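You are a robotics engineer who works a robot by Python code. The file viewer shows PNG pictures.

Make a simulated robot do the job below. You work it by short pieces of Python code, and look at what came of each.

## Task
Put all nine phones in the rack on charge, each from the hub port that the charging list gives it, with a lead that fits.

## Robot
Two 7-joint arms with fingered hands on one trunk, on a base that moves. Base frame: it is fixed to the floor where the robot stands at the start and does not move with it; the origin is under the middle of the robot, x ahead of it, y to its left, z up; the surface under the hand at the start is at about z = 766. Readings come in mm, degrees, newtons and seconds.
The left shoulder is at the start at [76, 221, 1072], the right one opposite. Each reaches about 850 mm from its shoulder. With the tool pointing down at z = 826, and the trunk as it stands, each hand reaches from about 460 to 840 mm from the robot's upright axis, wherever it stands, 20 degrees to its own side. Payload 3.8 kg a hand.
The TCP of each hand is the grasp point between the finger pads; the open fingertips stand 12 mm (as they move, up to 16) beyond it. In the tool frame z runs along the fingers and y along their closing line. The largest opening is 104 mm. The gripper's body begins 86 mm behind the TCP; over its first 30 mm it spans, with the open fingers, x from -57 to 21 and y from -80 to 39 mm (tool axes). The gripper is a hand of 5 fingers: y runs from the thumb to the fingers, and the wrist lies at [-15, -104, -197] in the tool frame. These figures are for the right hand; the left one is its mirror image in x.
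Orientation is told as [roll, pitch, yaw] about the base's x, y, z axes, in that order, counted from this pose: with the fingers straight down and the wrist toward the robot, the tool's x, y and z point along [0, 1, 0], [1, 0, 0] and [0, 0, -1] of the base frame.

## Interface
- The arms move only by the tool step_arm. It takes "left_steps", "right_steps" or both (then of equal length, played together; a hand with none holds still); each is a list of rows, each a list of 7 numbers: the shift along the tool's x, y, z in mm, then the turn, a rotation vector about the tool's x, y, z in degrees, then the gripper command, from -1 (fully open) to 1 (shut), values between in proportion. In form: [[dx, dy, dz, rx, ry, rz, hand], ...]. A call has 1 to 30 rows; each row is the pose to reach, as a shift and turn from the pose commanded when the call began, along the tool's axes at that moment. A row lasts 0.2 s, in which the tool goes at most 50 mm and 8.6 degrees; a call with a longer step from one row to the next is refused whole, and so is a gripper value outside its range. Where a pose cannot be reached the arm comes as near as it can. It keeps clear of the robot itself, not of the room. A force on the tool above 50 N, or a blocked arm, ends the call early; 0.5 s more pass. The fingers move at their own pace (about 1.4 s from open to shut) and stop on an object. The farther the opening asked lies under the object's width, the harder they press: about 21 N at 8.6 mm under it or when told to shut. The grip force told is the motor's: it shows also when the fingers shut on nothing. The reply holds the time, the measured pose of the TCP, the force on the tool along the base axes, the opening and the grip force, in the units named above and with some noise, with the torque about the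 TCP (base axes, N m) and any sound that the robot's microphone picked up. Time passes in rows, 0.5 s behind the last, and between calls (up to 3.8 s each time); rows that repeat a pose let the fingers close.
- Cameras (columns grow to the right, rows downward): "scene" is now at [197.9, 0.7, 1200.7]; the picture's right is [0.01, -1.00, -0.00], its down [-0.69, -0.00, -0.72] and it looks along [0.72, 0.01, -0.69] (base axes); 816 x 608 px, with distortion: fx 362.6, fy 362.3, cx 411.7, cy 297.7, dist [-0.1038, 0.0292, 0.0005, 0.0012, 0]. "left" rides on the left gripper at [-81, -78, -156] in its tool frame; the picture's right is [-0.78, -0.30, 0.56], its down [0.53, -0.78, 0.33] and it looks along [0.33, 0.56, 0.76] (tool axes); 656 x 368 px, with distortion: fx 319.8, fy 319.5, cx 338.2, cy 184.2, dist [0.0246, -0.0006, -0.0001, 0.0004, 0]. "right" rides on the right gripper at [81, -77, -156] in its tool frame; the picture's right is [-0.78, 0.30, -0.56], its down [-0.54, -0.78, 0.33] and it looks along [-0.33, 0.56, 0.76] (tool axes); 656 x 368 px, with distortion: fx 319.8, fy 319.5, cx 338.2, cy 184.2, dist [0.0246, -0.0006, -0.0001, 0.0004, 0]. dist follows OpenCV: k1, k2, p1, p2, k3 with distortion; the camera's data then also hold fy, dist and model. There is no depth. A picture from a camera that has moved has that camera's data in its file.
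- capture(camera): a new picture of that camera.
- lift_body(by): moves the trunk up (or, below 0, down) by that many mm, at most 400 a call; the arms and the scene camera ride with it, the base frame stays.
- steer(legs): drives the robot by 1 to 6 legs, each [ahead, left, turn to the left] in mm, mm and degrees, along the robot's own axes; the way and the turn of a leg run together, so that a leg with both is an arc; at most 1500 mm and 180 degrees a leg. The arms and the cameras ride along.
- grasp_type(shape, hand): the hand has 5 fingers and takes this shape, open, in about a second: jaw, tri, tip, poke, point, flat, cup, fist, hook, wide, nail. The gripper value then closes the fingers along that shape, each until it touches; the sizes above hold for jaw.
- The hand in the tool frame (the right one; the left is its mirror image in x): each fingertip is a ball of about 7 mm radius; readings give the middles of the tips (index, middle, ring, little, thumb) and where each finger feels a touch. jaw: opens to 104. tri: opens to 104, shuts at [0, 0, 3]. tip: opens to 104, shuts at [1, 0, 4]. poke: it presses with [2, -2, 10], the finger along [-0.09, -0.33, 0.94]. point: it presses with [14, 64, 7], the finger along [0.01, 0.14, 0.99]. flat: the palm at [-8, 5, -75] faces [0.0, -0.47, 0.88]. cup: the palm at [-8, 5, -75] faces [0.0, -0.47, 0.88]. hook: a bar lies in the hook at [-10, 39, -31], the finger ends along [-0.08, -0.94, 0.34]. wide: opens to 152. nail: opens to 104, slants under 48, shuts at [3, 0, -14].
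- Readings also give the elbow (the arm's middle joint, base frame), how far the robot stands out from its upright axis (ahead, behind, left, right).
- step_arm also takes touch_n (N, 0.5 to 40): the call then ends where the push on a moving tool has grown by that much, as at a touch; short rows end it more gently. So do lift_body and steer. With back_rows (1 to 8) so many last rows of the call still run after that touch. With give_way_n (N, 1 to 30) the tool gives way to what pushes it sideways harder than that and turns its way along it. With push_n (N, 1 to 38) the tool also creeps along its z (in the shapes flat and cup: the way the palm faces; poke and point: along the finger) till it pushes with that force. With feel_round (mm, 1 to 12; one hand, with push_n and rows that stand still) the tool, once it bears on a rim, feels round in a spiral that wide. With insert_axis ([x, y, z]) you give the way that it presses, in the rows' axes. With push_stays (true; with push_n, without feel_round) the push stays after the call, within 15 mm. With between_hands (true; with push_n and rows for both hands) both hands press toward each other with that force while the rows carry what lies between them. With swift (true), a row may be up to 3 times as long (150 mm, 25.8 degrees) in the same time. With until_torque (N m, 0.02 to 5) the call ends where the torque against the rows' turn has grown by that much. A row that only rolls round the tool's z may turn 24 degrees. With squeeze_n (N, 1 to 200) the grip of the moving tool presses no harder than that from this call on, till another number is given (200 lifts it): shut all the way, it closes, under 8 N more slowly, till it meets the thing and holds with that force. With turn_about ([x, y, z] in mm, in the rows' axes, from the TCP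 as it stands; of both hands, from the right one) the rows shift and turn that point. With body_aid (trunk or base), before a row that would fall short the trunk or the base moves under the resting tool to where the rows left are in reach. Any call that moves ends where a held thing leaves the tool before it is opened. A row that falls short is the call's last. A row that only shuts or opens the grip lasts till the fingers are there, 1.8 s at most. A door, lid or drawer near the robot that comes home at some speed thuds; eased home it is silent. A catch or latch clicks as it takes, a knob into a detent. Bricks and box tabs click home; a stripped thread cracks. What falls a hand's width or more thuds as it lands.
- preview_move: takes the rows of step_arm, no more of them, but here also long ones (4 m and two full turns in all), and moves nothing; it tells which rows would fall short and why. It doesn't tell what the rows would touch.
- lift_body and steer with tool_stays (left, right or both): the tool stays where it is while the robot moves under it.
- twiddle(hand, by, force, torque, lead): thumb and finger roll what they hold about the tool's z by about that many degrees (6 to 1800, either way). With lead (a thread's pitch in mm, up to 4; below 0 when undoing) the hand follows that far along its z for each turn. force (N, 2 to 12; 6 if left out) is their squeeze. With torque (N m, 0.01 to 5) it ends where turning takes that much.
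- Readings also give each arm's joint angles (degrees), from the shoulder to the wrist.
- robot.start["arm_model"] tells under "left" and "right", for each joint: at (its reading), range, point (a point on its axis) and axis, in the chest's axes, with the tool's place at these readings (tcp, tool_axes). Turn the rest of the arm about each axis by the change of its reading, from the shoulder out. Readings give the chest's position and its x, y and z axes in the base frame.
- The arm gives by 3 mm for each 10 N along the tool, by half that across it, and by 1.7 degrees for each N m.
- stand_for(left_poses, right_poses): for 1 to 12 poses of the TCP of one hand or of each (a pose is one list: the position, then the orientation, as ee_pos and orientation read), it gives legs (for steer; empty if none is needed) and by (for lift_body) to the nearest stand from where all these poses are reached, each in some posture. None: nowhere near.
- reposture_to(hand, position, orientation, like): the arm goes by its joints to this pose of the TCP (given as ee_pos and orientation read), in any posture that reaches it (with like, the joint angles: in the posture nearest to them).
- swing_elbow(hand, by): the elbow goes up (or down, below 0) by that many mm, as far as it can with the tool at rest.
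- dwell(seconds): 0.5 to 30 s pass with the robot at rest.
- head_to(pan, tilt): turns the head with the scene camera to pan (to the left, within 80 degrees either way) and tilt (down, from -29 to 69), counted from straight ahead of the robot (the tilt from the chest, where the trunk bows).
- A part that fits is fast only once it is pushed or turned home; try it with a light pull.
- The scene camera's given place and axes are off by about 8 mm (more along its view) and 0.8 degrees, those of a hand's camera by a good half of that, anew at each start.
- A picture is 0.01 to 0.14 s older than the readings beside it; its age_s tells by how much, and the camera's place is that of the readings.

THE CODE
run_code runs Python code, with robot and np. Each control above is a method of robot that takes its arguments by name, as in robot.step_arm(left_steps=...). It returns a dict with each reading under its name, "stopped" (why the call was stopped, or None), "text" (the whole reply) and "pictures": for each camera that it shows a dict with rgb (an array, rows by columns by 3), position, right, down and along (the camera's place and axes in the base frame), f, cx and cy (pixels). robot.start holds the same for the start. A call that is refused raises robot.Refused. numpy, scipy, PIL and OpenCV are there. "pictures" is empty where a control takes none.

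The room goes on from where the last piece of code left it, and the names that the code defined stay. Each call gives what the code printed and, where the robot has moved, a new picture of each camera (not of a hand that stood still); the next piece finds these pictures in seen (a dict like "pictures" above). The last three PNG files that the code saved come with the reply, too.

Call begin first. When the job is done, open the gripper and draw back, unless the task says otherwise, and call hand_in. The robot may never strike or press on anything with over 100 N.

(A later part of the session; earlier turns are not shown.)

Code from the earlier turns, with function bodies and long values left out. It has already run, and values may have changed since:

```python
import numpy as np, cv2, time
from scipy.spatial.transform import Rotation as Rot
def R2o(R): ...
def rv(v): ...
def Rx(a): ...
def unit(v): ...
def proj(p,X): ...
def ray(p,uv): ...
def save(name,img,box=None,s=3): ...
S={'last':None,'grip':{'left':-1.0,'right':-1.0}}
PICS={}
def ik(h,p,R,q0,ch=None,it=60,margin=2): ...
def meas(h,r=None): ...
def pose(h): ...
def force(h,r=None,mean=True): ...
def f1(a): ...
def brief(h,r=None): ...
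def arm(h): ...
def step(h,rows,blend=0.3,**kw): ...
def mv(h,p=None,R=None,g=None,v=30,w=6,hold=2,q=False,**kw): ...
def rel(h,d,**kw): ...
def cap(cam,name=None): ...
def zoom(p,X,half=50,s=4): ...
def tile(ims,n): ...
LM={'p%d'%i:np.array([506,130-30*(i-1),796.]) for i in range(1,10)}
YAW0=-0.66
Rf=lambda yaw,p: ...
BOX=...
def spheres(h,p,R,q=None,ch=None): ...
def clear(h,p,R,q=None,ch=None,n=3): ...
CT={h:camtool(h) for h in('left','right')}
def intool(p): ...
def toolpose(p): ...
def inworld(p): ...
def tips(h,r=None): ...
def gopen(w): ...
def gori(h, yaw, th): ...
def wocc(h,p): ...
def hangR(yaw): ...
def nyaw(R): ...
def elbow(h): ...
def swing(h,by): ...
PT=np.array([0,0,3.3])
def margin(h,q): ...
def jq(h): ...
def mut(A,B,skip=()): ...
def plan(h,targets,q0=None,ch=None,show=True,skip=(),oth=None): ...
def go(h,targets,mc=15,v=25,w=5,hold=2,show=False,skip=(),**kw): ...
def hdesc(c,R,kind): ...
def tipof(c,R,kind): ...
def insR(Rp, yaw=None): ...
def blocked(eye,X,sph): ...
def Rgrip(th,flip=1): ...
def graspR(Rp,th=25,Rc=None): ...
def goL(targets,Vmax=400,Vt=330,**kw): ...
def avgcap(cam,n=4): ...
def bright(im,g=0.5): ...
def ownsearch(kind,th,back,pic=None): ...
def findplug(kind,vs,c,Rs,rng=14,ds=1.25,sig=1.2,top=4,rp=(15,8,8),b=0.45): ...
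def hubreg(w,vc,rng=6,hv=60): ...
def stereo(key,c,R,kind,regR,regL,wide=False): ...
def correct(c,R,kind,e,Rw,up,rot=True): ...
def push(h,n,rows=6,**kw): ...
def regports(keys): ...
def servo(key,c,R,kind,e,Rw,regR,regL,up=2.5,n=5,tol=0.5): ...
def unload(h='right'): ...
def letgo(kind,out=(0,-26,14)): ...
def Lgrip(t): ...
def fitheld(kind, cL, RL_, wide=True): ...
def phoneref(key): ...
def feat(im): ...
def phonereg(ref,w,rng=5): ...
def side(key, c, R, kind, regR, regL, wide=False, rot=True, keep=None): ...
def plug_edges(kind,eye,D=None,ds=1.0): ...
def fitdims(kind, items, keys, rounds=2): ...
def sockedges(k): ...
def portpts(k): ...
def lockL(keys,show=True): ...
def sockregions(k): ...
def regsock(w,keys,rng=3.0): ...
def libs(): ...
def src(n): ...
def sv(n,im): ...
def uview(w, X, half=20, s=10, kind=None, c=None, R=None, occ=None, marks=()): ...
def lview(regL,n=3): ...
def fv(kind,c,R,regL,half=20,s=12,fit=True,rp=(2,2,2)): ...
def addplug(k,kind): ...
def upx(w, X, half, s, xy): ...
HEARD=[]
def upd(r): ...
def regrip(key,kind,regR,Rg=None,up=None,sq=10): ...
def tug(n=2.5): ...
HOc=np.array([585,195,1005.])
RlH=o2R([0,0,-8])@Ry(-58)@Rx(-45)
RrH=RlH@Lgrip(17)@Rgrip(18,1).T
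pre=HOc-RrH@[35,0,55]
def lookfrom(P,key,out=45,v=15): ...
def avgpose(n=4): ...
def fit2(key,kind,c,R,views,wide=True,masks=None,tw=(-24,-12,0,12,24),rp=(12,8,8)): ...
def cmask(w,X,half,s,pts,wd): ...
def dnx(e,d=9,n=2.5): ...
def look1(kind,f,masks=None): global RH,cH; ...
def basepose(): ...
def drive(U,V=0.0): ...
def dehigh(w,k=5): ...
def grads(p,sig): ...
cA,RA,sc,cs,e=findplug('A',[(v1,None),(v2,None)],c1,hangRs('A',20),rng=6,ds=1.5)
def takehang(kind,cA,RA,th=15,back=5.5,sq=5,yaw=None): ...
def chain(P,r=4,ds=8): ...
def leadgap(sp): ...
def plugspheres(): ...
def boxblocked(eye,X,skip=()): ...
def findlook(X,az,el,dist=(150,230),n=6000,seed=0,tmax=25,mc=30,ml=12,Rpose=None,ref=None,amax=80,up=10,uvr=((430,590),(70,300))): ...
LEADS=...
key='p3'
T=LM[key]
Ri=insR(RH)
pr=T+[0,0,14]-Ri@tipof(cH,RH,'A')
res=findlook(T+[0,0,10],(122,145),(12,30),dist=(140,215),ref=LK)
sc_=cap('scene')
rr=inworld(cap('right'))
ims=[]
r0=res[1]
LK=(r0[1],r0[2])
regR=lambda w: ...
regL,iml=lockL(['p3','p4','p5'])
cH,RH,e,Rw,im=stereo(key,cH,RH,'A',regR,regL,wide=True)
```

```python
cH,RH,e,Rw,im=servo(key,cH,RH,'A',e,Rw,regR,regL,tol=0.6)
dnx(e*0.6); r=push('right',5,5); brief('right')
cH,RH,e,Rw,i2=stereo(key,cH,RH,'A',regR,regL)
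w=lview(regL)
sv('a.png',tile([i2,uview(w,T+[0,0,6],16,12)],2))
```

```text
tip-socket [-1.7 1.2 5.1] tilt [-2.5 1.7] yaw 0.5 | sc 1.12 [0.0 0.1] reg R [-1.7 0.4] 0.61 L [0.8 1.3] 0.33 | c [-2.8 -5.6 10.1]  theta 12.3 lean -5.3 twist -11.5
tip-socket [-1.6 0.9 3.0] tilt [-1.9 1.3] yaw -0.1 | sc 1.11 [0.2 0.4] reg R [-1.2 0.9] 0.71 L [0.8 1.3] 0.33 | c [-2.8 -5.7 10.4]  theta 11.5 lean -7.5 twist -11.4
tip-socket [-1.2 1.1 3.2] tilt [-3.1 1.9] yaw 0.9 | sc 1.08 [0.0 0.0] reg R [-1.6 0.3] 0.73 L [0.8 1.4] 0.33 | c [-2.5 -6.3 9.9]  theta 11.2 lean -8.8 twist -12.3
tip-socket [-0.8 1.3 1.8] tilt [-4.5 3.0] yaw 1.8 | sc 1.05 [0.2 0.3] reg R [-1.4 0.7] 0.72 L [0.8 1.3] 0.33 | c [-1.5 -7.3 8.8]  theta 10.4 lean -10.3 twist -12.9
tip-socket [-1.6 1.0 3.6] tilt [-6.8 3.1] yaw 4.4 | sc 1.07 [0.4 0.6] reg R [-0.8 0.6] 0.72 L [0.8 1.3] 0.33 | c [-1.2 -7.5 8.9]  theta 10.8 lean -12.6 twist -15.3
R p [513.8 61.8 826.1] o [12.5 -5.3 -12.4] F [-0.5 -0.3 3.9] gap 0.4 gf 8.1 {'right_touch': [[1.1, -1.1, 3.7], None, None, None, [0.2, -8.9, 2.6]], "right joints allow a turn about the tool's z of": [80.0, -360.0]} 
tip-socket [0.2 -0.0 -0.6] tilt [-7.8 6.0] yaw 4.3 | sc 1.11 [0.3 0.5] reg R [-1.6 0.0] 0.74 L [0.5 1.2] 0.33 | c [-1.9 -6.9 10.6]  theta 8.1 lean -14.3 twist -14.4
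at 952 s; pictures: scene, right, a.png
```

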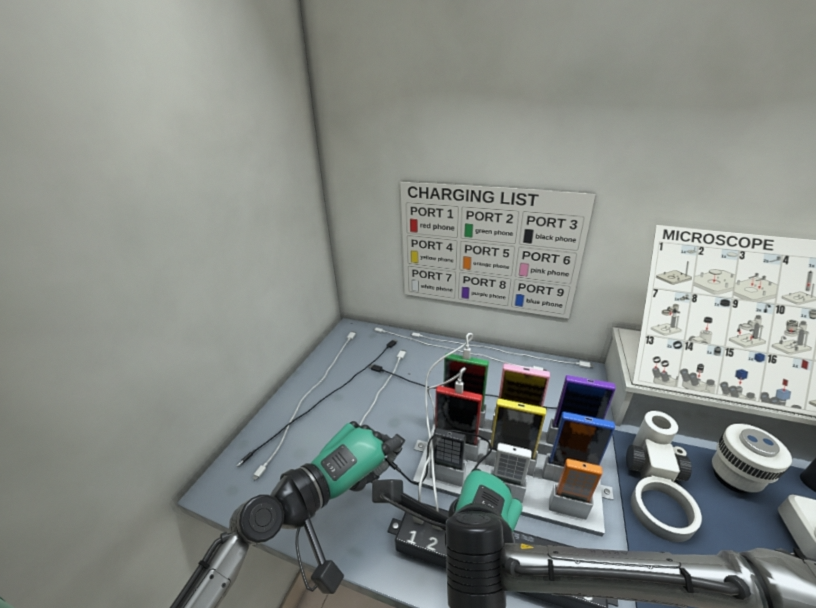

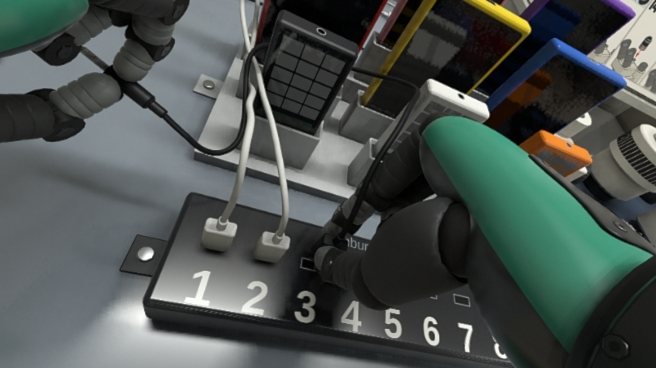

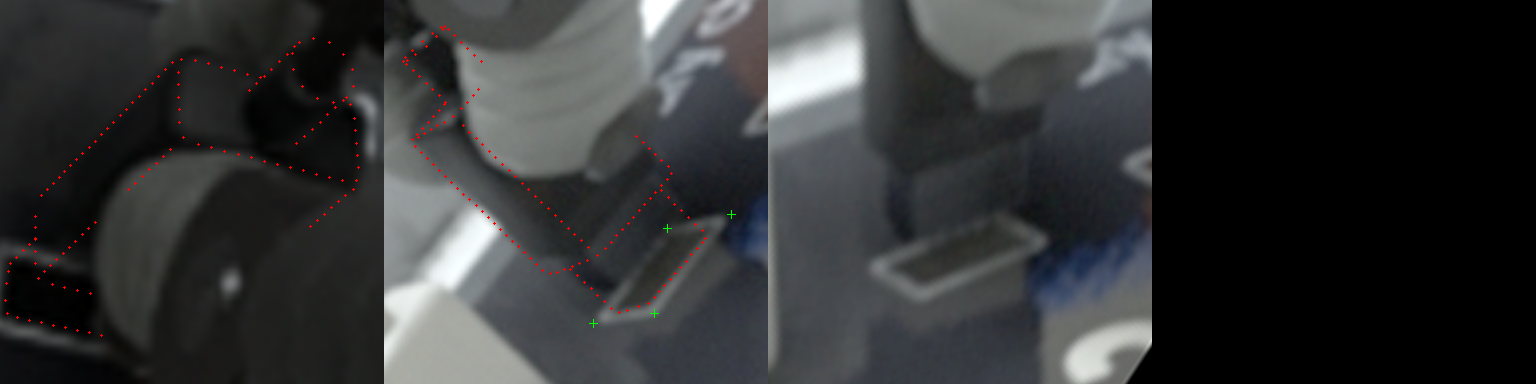

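```python
unload(); rel('right',[0,0,9],v=4,q=True,hold=3)
cG=np.array([-4.1,-4.0,12.1])
def mkR(th,lean,tw,flip):
    a=np.array([-np.sin(np.radians(th))*np.cos(np.radians(lean)),np.sin(np.radians(lean)),np.cos(np.radians(th))*np.cos(np.radians(lean))])
    Rb=Rgrip(th,flip); Rb=Rot.align_vectors([a],[Rb[:,0]])[0].as_matrix()@Rb
    return min([Rb@Rx(t) for t in np.arange(-60,60,0.25)],key=lambda R:abs(np.degrees(np.arcsin(R[1,1]*np.sign(R[0,1])))-tw))
RG=mkR(13.3,-2.4,-10.2,1); print(hdesc(cG,RG,'A'))
tp,tR,r=avgpose(); d,sc=regR(inworld(r)); Rw=tR@RG; e=tipof(tp-d+tR@cG,Rw,'A')-T; print(e,d)
correct(cG,RG,'A',e,Rw,11)
c_,R_,e,Rw,im=stereo(key,cG,RG,'A',regR,regL,wide=True)
w=lview(regL,4); w['rgb']=bright(w['rgb'],0.75); rr=inworld(avgcap('right',3)); rr['rgb']=bright(rr['rgb'],0.55)
sv('a.png',tile([im,uview(w,T+[0,0,16],24,8)],2)); save('b.png',rr['rgb'][:330,50:480],s=3)
```

```text
c [-4.1 -4.0 12.1] tip [-8.7 -4.8 31.4] theta 13.3 lean -2.4 twist -10.2
[ 6.82 -4.43  6.72] [-1.37  0.47  0.  ]
tip-socket [-1.0 -0.3 13.4] tilt [-0.5 -0.1] yaw 0.6 | sc 1.17 [0.5 0.8] reg R [-0.9 0.6] 0.62 L [0.8 1.3] 0.33 | c [-3.8 -4.6 11.2]  theta 13.3 lean -2.7 twist -10.9
at 956 s; pictures: scene, right, a.png, b.png
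```

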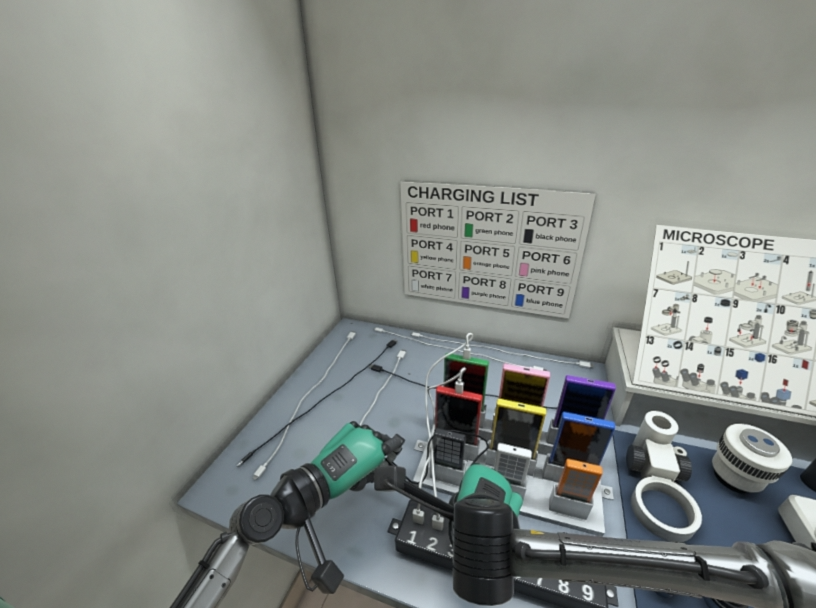

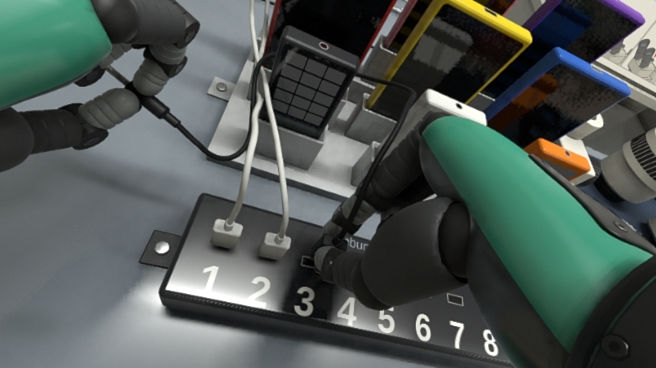

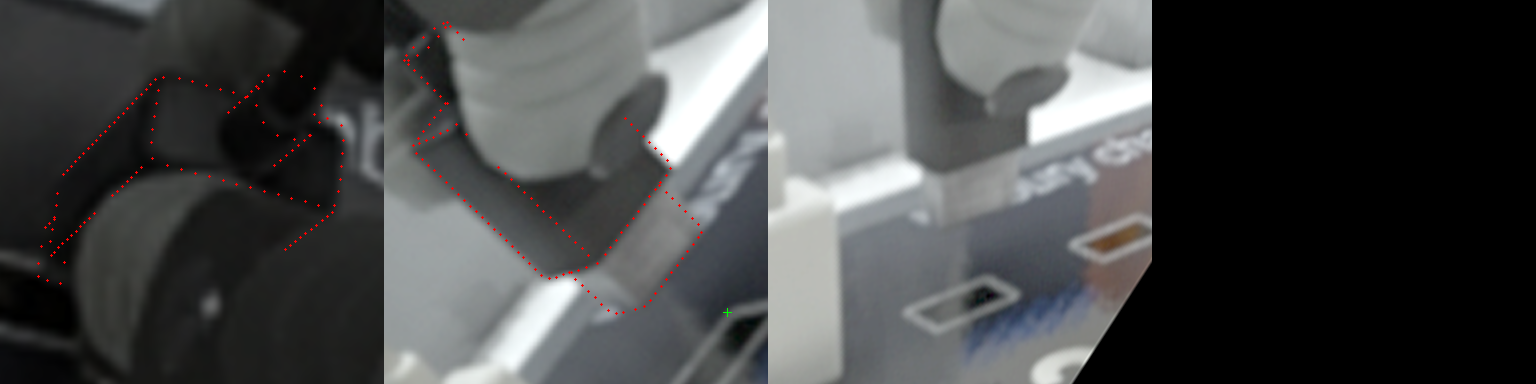

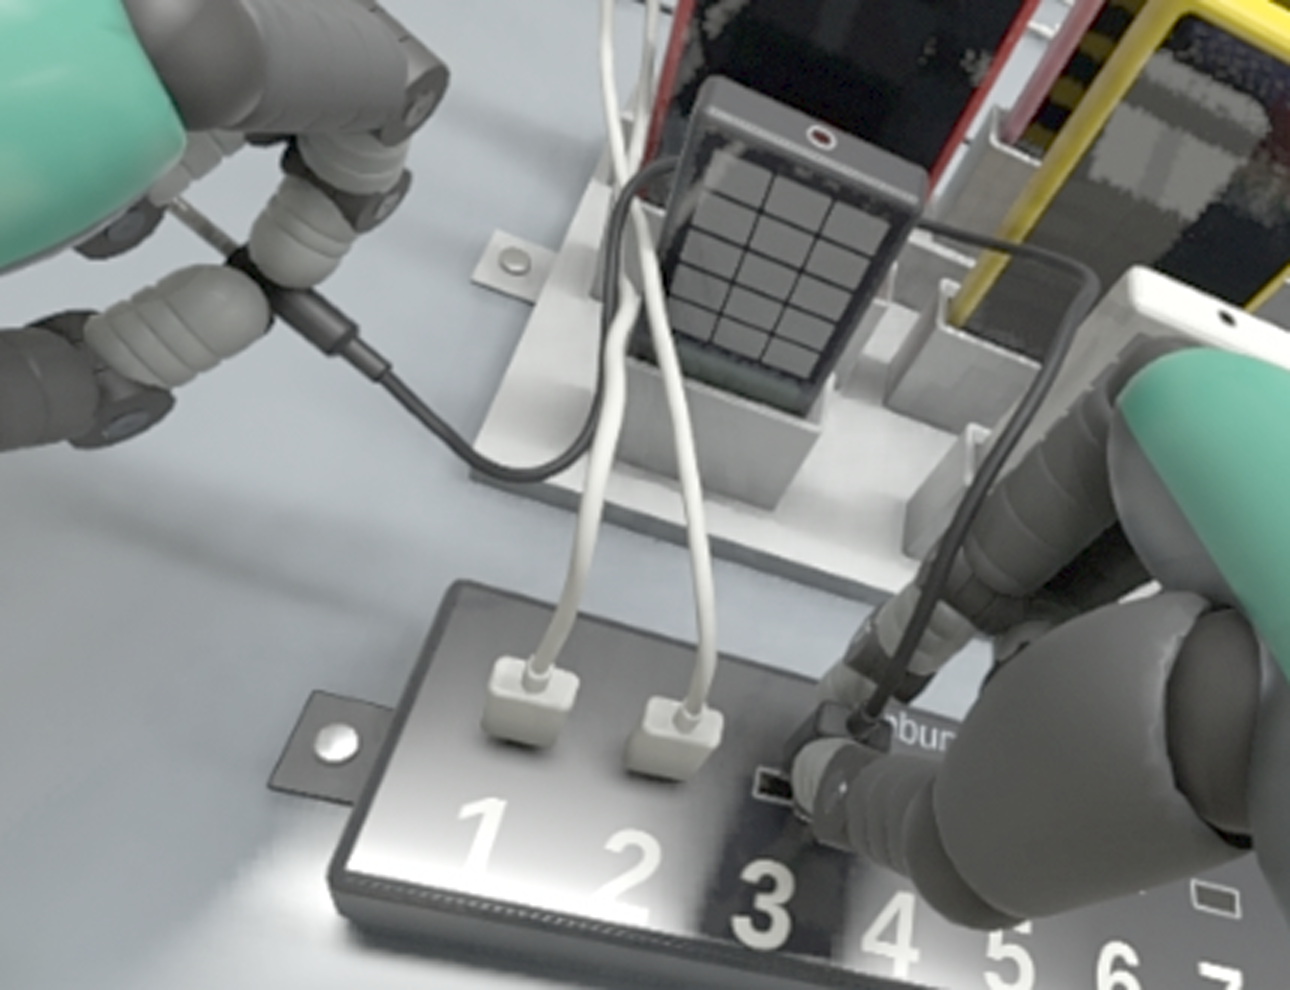

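```python
def reck(c,R,kind,n=3):
    E=[]
    for i in range(n):
        p=cap('right'); tp,tR=toolpose(p); d,sc=regR(inworld(p)) if regR else (np.zeros(3),0); E.append(tp-d+tR@c)
    X=np.mean(E,0); Rw=tR@R; e=tipof(X,Rw,kind)-LM[key]; print('reckoned tip-socket',f1(e),'tilt',f1(np.degrees(Rw[:2,0])),'F',f1(force('right'))); return X,Rw,e
def showL(kind,X,Rw,f,g=0.75,half=16,s=12):
    w=lview(f,4); w['rgb']=bright(w['rgb'],g); at=LM[key]+[0,0,7]
    return tile([uview(w,at,half,s,kind,X,Rw,None,portpts(key)),uview(w,at,half,s)],2)
def home(c,R,kind,up=2.0,tol=0.5,n=5):
    X,Rw,e=reck(c,R,kind)
    for it in range(n):
        if np.linalg.norm(e[:2])<tol and e[2]<up+1.5: break
        correct(c,R,kind,e,Rw,up,rot=False); X,Rw,e=reck(c,R,kind)
    return X,Rw,e
cH,RH=(c_+cG)/2,R_
X,Rw,e=home(cH,RH,'A',2.5)
sv('a.png',showL('A',X,Rw,regL))
```

```text
reckoned tip-socket [-0.7 -0.4 12.9] tilt [-0.5 -0.1] F [-0.2 0.3 0.0]
reckoned tip-socket [-0.3 -0.3 1.1] tilt [-0.5 -0.1] F [0.2 -0.1 0.1]
at 957 s; pictures: scene, right, a.png
```

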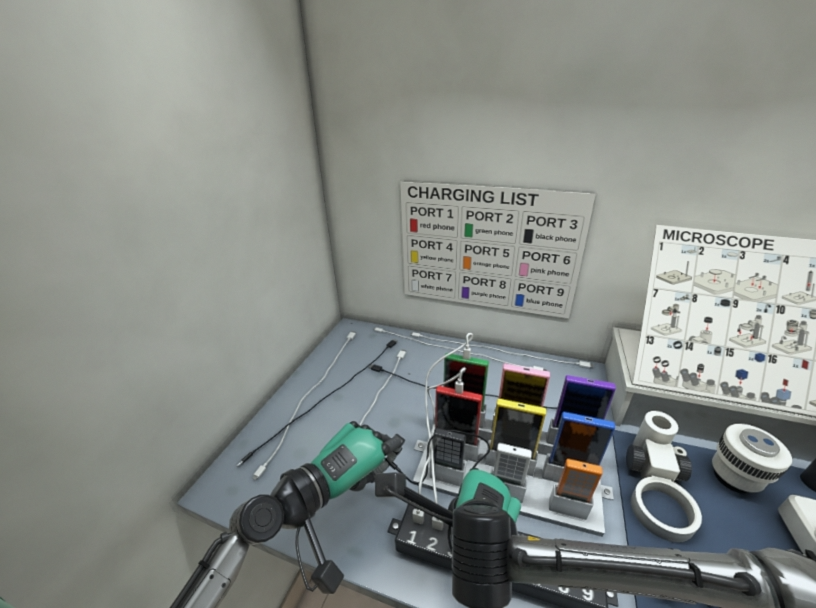

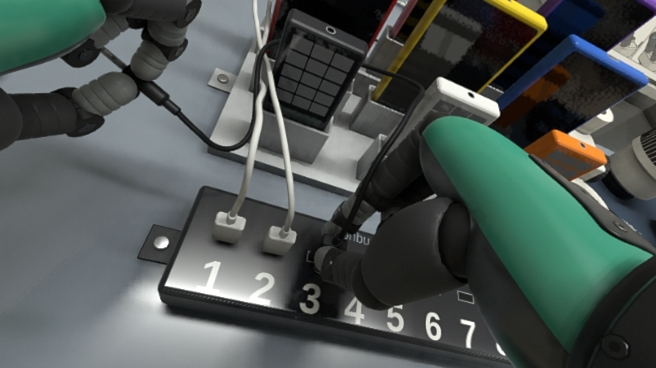

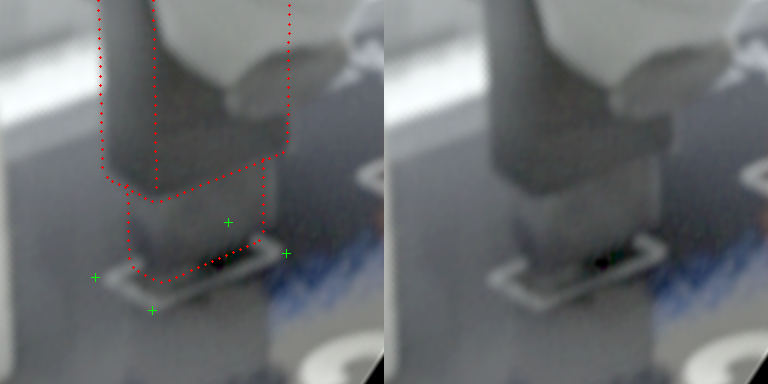

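```python
dnx(e*0.5+[-0.0,-0.2,0]); r=push('right',5,5); brief('right')
X,Rw,e=reck(cH,RH,'A')
sv('a.png',showL('A',X,Rw,regL))
```

```text
R p [510.8 66.6 825.1] o [13.2 -2.3 -11.0] F [-0.0 0.0 3.0] gap 0.4 gf 8.2 {'right_touch': [[0.3, -1.3, 4.0], None, None, None, [-0.1, -9.2, 2.6]], "right joints allow a turn about the tool's z of": [80.0, -360.0]} 
reckoned tip-socket [0.4 0.1 -3.7] tilt [-0.4 0.0] F [-0.0 0.0 3.0]
at 962 s; pictures: scene, right, a.png
```

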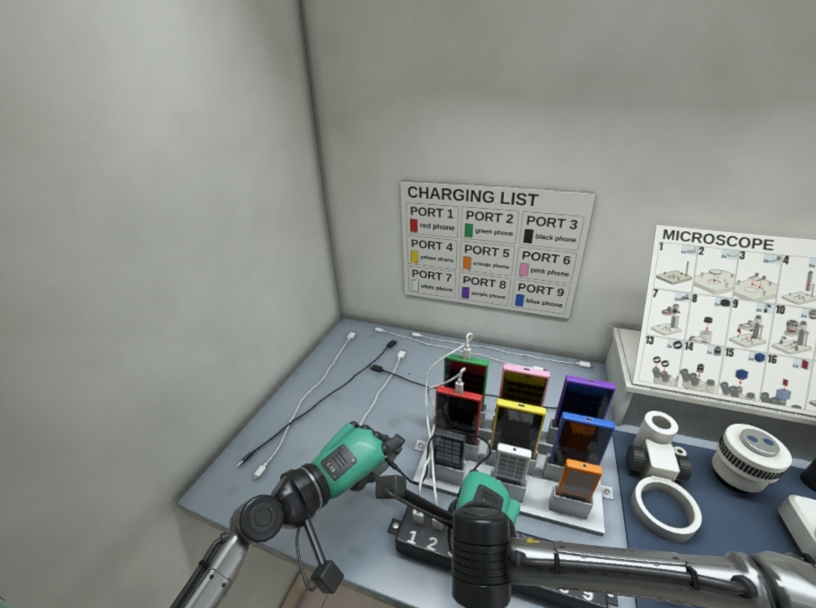

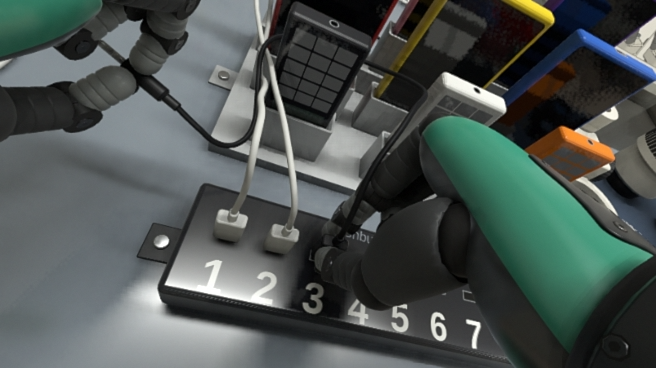

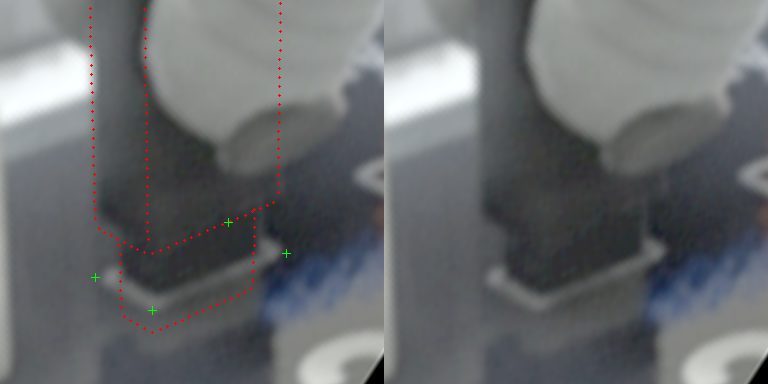

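```python
def drivehome(kind,stages=((13,8,12),(15,8,16))):
    n0=len(HEARD)
    for n,rows,sq in stages:
        r=push('right',n,rows,squeeze_n=sq); print('F',f1(force('right')),'z %.1f'%meas('right')[0][2],'tips',f1(tips('right')[0]),f1(tips('right')[1]))
        if len(HEARD)>n0: return True
        i,t=tips('right')
        if abs(i[0]-t[0])>5: print('fingers skewed'); return False
    return False
ok=drivehome('A'); X,Rw,e=reck(cH,RH,'A')
sv('a.png',showL('A',X,Rw,regL))
```

```text
F [-0.2 0.1 9.0] z 818.8 tips [2.4 1.8 3.7] [-0.6 -14.8 4.6]
   HEARD 965.4 snap
F [-0.9 -0.4 13.1] z 817.7 tips [1.6 2.9 4.2] [-0.6 -14.8 4.6]
reckoned tip-socket [-0.0 0.9 -11.2] tilt [-0.2 0.3] F [-0.9 -0.4 13.1]
at 965 s; pictures: scene, right, a.png
```

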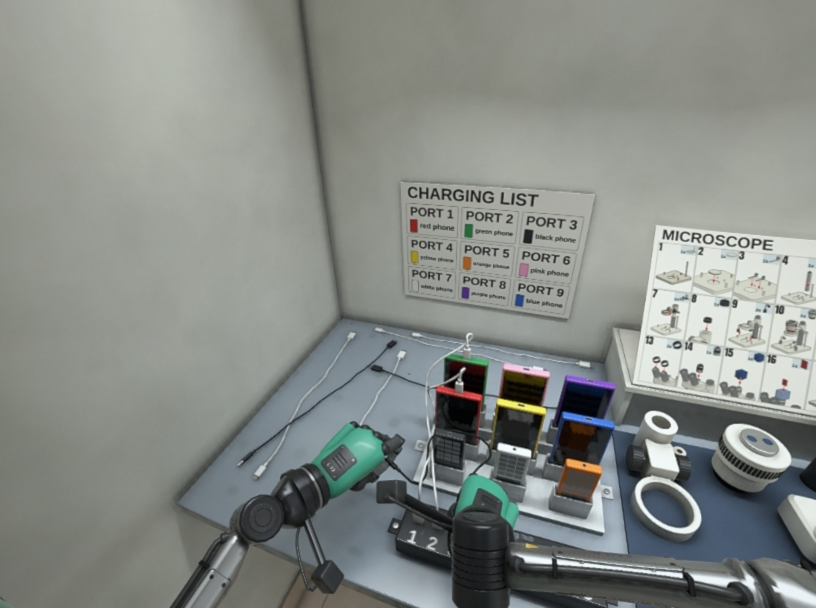

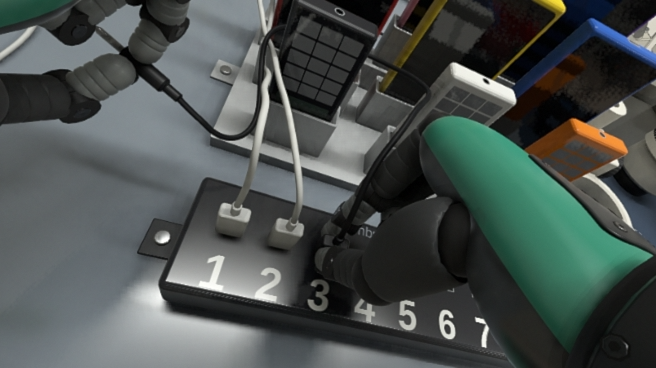

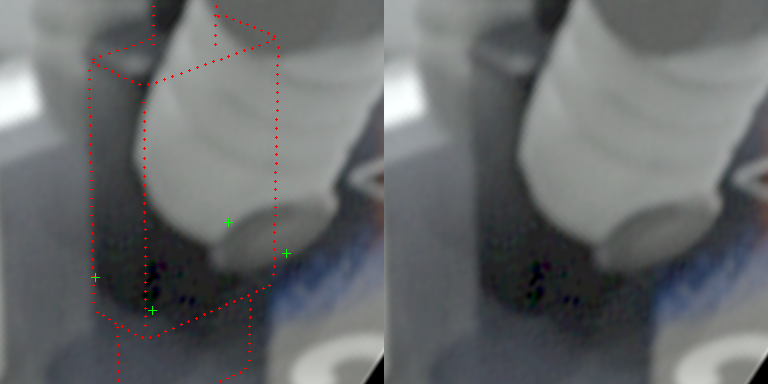

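```python
letgo('A'); addplug('p3','A')
i1=showL('A',T+[0,0,11.4],hangR(YAW0),regL)
go('right',[(pose('right')[0]+[-10,-25,50],pose('right')[1]),([490,0,990],gori('right',10,-18))],v=20)
goL([(LK[0]+[10,20,50],LK[1]),([610,230,950],Rf(-20,45))],v=10,w=4); brief('left')
s1=cap('scene')
goL((HOc-RlH@[-8,-2,-8],RlH),v=10,w=4)
brief('left'); arm('right')
sv('a.png',tile([s1['rgb'][300:600,300:650],i1],2))
```

```text
let go, F before [-0.2 0.2 1.3] after [0.0 0.0 0.2]
L p [608.7 230.1 949.7] o [0.1 -44.8 -20.2] F [0.1 0.1 0.0] gap 1.5 gf 9.0 {'left_touch': [[0.4, 1.1, -8.1], None, None, None, [-1.4, -5.4, -10.0]], "left joints allow a turn about the tool's z of": [260.0, -20.0]} 
L p [592.2 194.6 994.4] o [-66.2 -22.1 32.4] F [0.5 0.1 -0.2] gap 1.4 gf 9.5 {'left_touch': [[-3.4, 2.7, -8.3], None, None, None, [-2.5, -6.1, -9.3]], "left joints allow a turn about the tool's z of": [10.0, -10.0]} 
   right q [87.4, 48.0, -88.0, 134.7, 48.9, -68.2, 89.1] elbow [348.6 -417.0 1166.7] chest [95.4 0.9 1201.2]
at 982 s; pictures: scene, right, left, a.png
```

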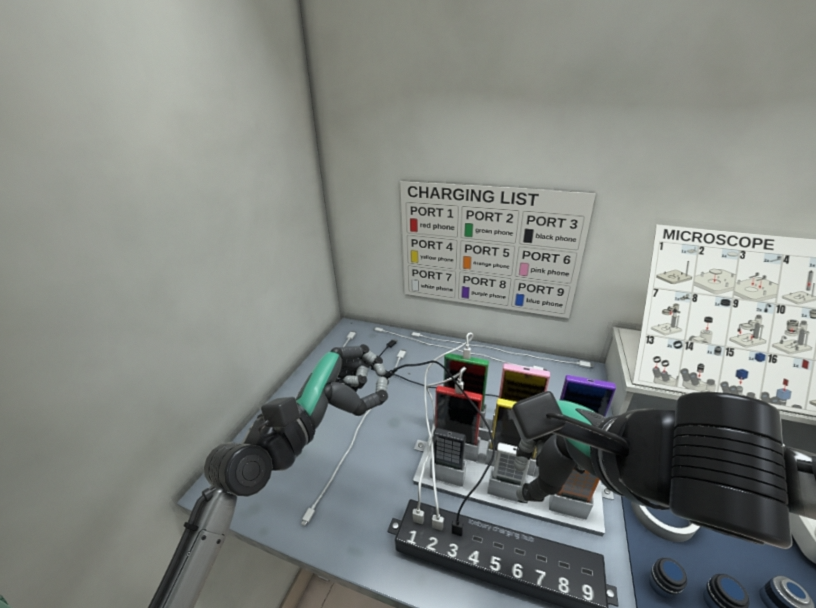

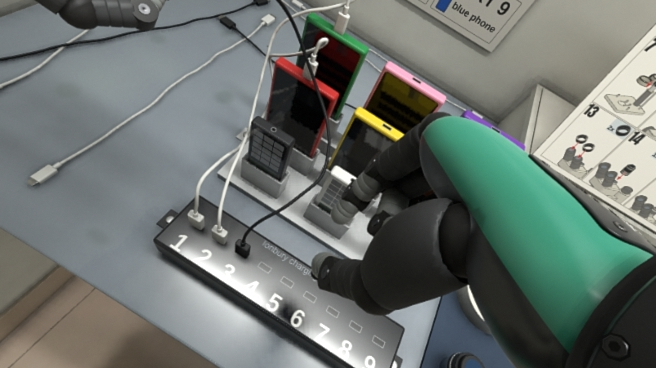

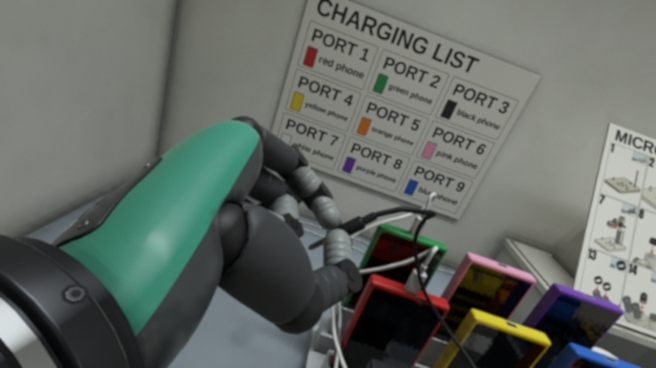

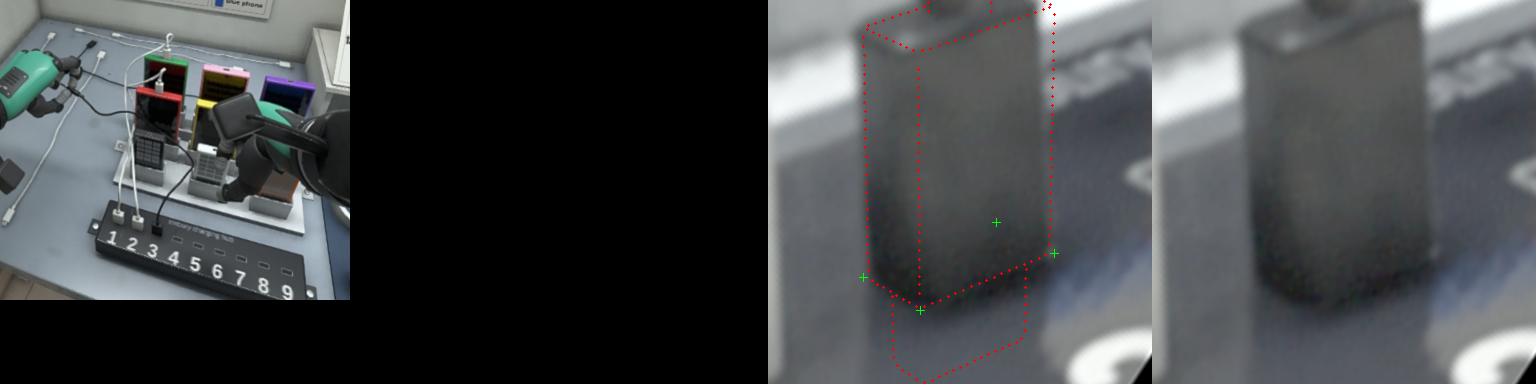

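```python
S['deh']=5
go('right',([510,40,1060],gori('right',25,-25)),v=20)
if elbow('right')[2]>1130: swing('right',-120)
mv('right',g=0.3,hold=1,q=True)
go('right',(pre,RrH),v=15,hold=3)
X,Rw,cL,RL_,im=fitheld('B',np.array([-10,-2,-10.]),Lgrip(17))
sv('a.png',im)
```

```text
right q [63.1, 34.0, -51.4, 123.1, 60.9, -78.1, 57.3] elbow [363.4 -368.8 1079.8] chest [95.7 1.1 1200.9]
held: in left c [-8.4 -1.5 -4.7] axis [ 0.96  0.03 -0.29] width [-0.02  1.    0.01] sc 1.53 [1.1 1.0]
at 990 s; pictures: scene, right, a.png
```

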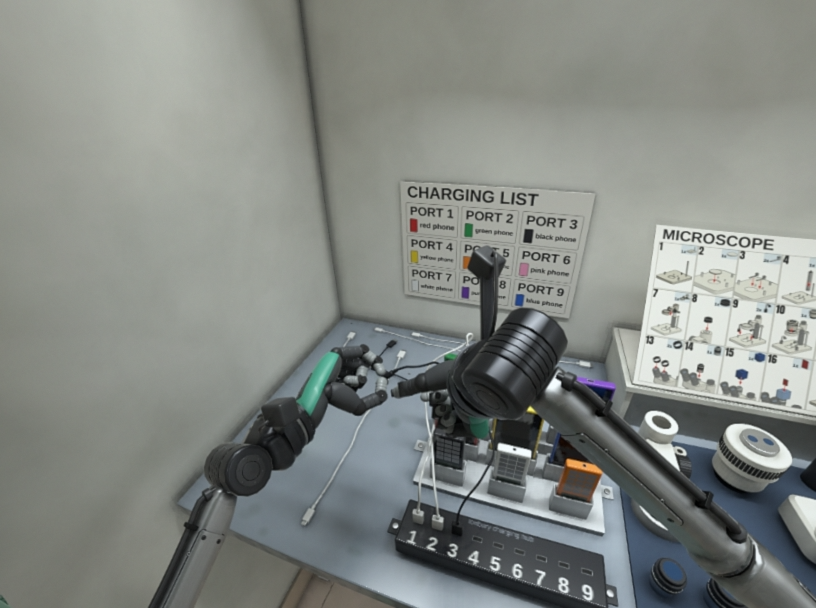

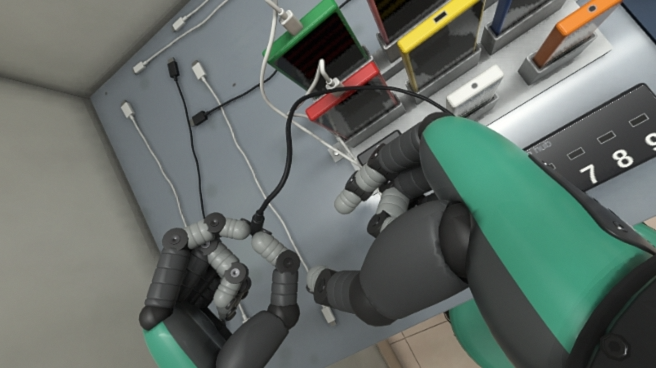

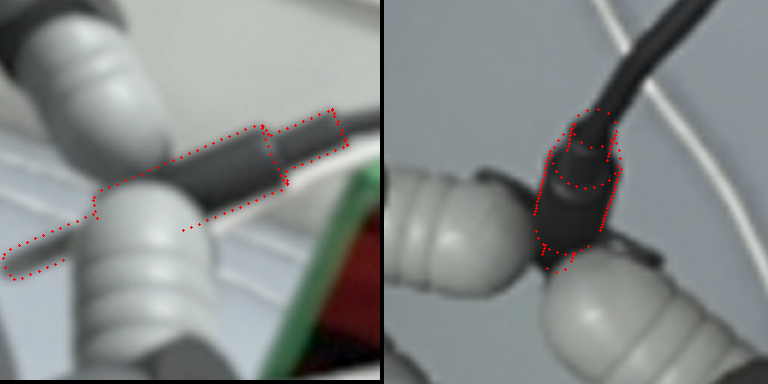

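```python
th=14
Rg=graspR(Rw,th); gp=X-Rw[:,0]*5
go('right',(gp-Rg@PT-Rg@[16,0,14],Rg),skip=('index','thumb'),v=8,hold=3,mc=8)
X,Rw,cL,RL_,im0=fitheld('B',cL,RL_,wide=False)
Rg=graspR(Rw,th)
for it in range(2):
    tp,tR,_=avgpose(2); e=(X-Rw[:,0]*5.5)-(tp+tR@PT)
    if it and np.linalg.norm(e)<0.8: break
    p,Rc=pose('right'); r=mv('right',p+Rc@PT+e-Rg@PT,Rg,v=3,w=2,hold=3,q=True,touch_n=4)
    X,Rw,cL,RL_,im=fitheld('B',cL,RL_,wide=False); tp,tR,_=avgpose(2); print('off',f1(tR.T@((X-Rw[:,0]*5.5)-(tp+tR@PT))))
sv('a.png',tile([im0,im],1))
```

```text
held: in left c [-9.0 -2.6 -5.9] axis [ 0.95  0.   -0.3 ] width [0.01 1.   0.06] sc 1.51 [1.7 1.6]
held: in left c [-9.2 -2.9 -5.8] axis [ 0.94  0.13 -0.3 ] width [-0.08  0.98  0.17] sc 1.45 [1.2 1.1]
off [-2.0 -0.6 2.2]
held: in left c [-9.1 -2.8 -6.3] axis [ 0.95  0.06 -0.3 ] width [-0.05  1.    0.05] sc 1.39 [1.2 1.1]
off [0.5 0.1 0.0]
at 995 s; pictures: scene, right, a.png
```

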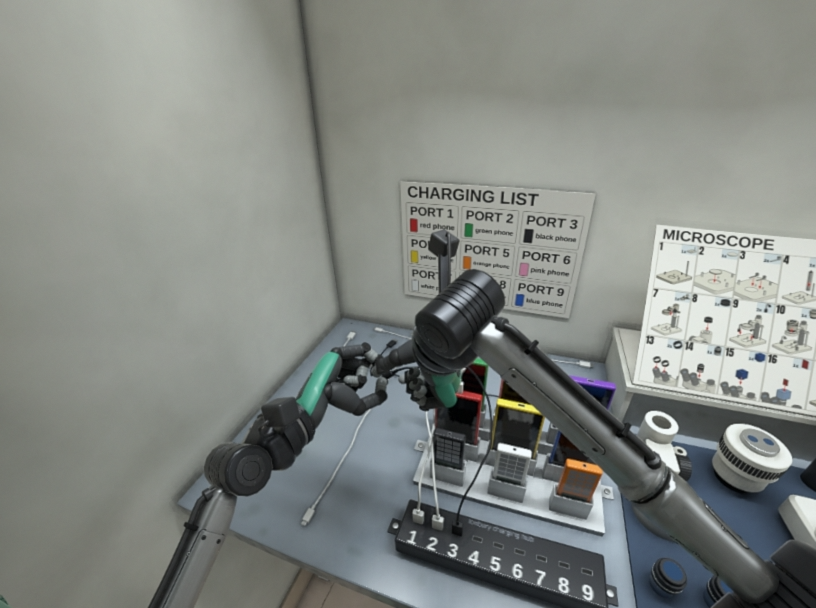

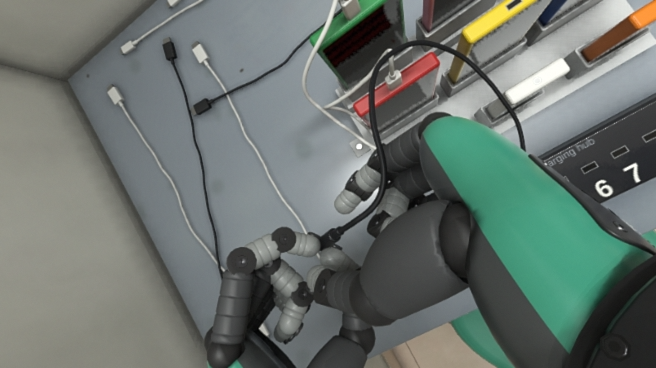

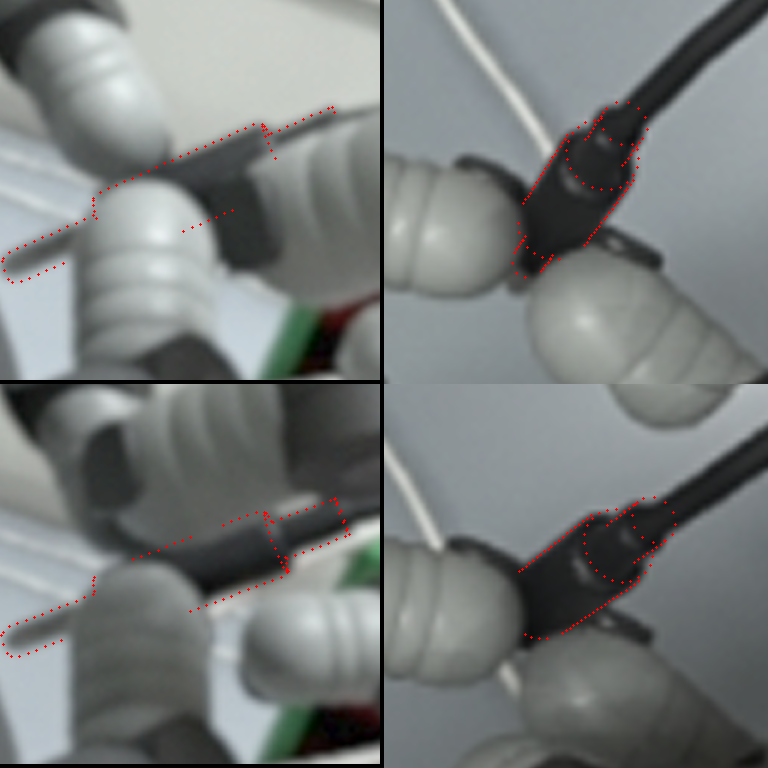

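```python
step('right',[[0,0,0,0,0,0,1]]*6,squeeze_n=8); brief('right'); print('left force',f1(force('left')),tips('right'))
upd(robot.dwell(seconds=2)); brief('right'); print(tips('right'))
X,Rw,cL,RL_,im=fitheld('B',cL,RL_,wide=False); tp,tR,_=avgpose(2); print(hdesc(tR.T@(X-tp),tR.T@Rw,'B'))
sv('a.png',im)
```

```text
R p [584.1 185.3 1008.3] o [40.0 39.2 -43.0] F [0.1 -0.8 0.7] gap 0.1 gf 8.8 {'right_touch': [[2.3, 3.5, 5.3], None, None, None, [0.2, -5.9, 4.7]], "right joints allow a turn about the tool's z of": [70.0, -360.0]} 
left force [0.1 0.9 -0.6] (array([1.9, 7.6, 4.8]), array([  0. , -11.2,   3.4]))
R p [584.2 185.4 1008.3] o [40.0 39.2 -43.0] F [0.3 -1.7 1.4] gap 0.1 gf 8.6 {'right_touch': [[3.3, 3.2, 5.5], None, None, None, [0.6, -5.6, 6.7]]} 
(array([2.7, 7.5, 5.5]), array([ -0.1, -10.7,   4.4]))
held: in left c [-7.4 -3.7 -4.3] axis [ 0.9   0.05 -0.43] width [-0.01  1.    0.09] sc 1.15 [1.7 1.6]
c [-0.6 1.4 11.1] tip [-5.1 -1.6 33.4] theta 11.4 lean -7.7 twist 1.5
at 1000 s; pictures: scene, right, a.png
```

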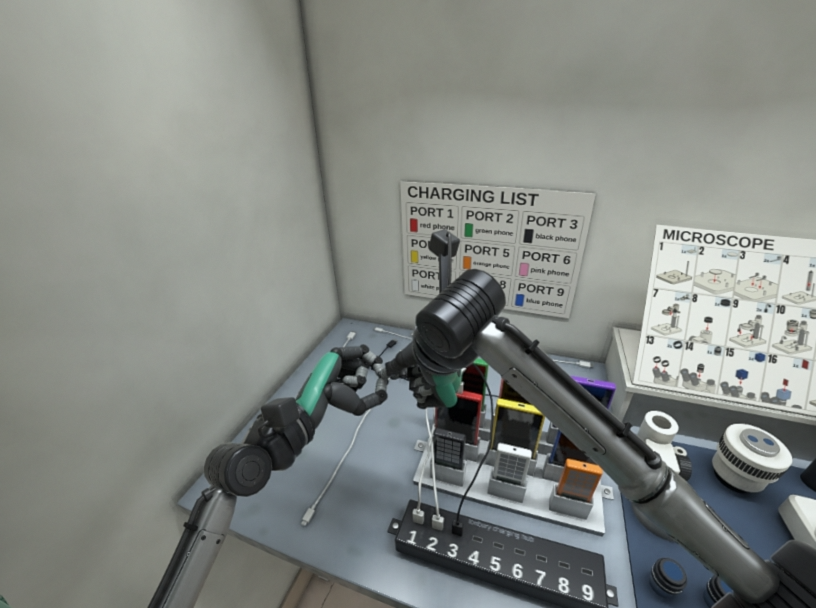

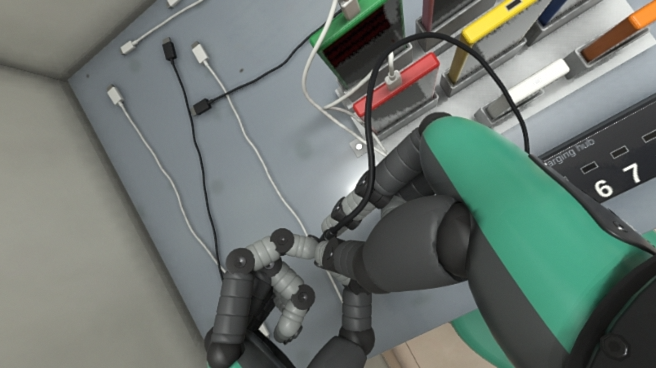

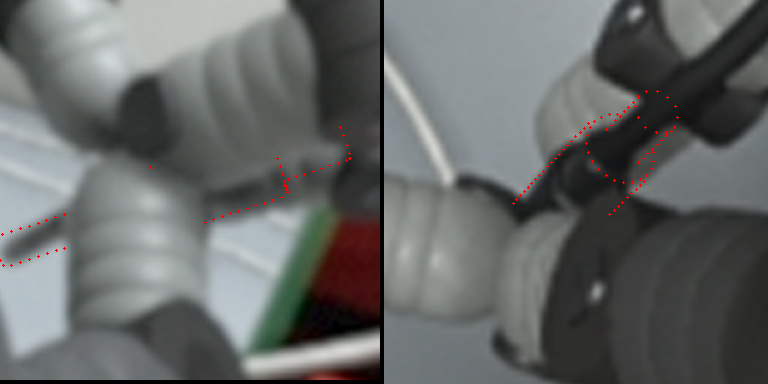

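```python
step('right',[[0,0,0,0,0,0,1]]*2,squeeze_n=5); print(tips('right'),S['last']['right_touch'])
step('left',[[0,0,0,0,0,0,gopen(12)]]*3,squeeze_n=200); print(tips('right'),S['last']['right_touch'],S['last']['right_gripper_force'],S['last'].get('left_touch'))
for i in range(3):
    upd(robot.dwell(seconds=2)); print(tips('right'),S['last']['right_touch'],S['last']['right_gripper_force'])
l=inworld(avgcap('left',2)); l['rgb']=bright(l['rgb'],0.7); r_=inworld(avgcap('right',2)); r_['rgb']=bright(r_['rgb'],0.7)
sv('a.png',tile([zoom(l,X,40,6),zoom(r_,X,40,6)],2))
```

```text
(array([2.2, 7.6, 4.2]), array([ -0.1, -10.7,   4.4])) [[1.6, 2.8, 6.4], None, None, None, [0.0, -5.7, 6.0]]
(array([1. , 5.9, 3.8]), array([ -1.1, -11.1,   5. ])) [[1.9, 2.3, 4.6], None, None, None, [1.2, -5.6, 4.7]] 5.3 None
(array([1. , 5.9, 3.8]), array([ -1.1, -11.1,   5. ])) [[2.1, 1.3, 4.1], None, None, None, [1.4, -6.0, 4.7]] 5.1
(array([1. , 5.9, 3.8]), array([ -1.1, -11.1,   5. ])) [[1.8, 1.6, 5.7], None, None, None, [0.9, -6.6, 5.2]] 4.6
(array([1. , 5.9, 3.8]), array([ -1.1, -11.1,   5. ])) [[2.4, 1.9, 5.4], None, None, None, [0.6, -5.4, 4.4]] 5.6
at 1009 s; pictures: scene, left, a.png
```

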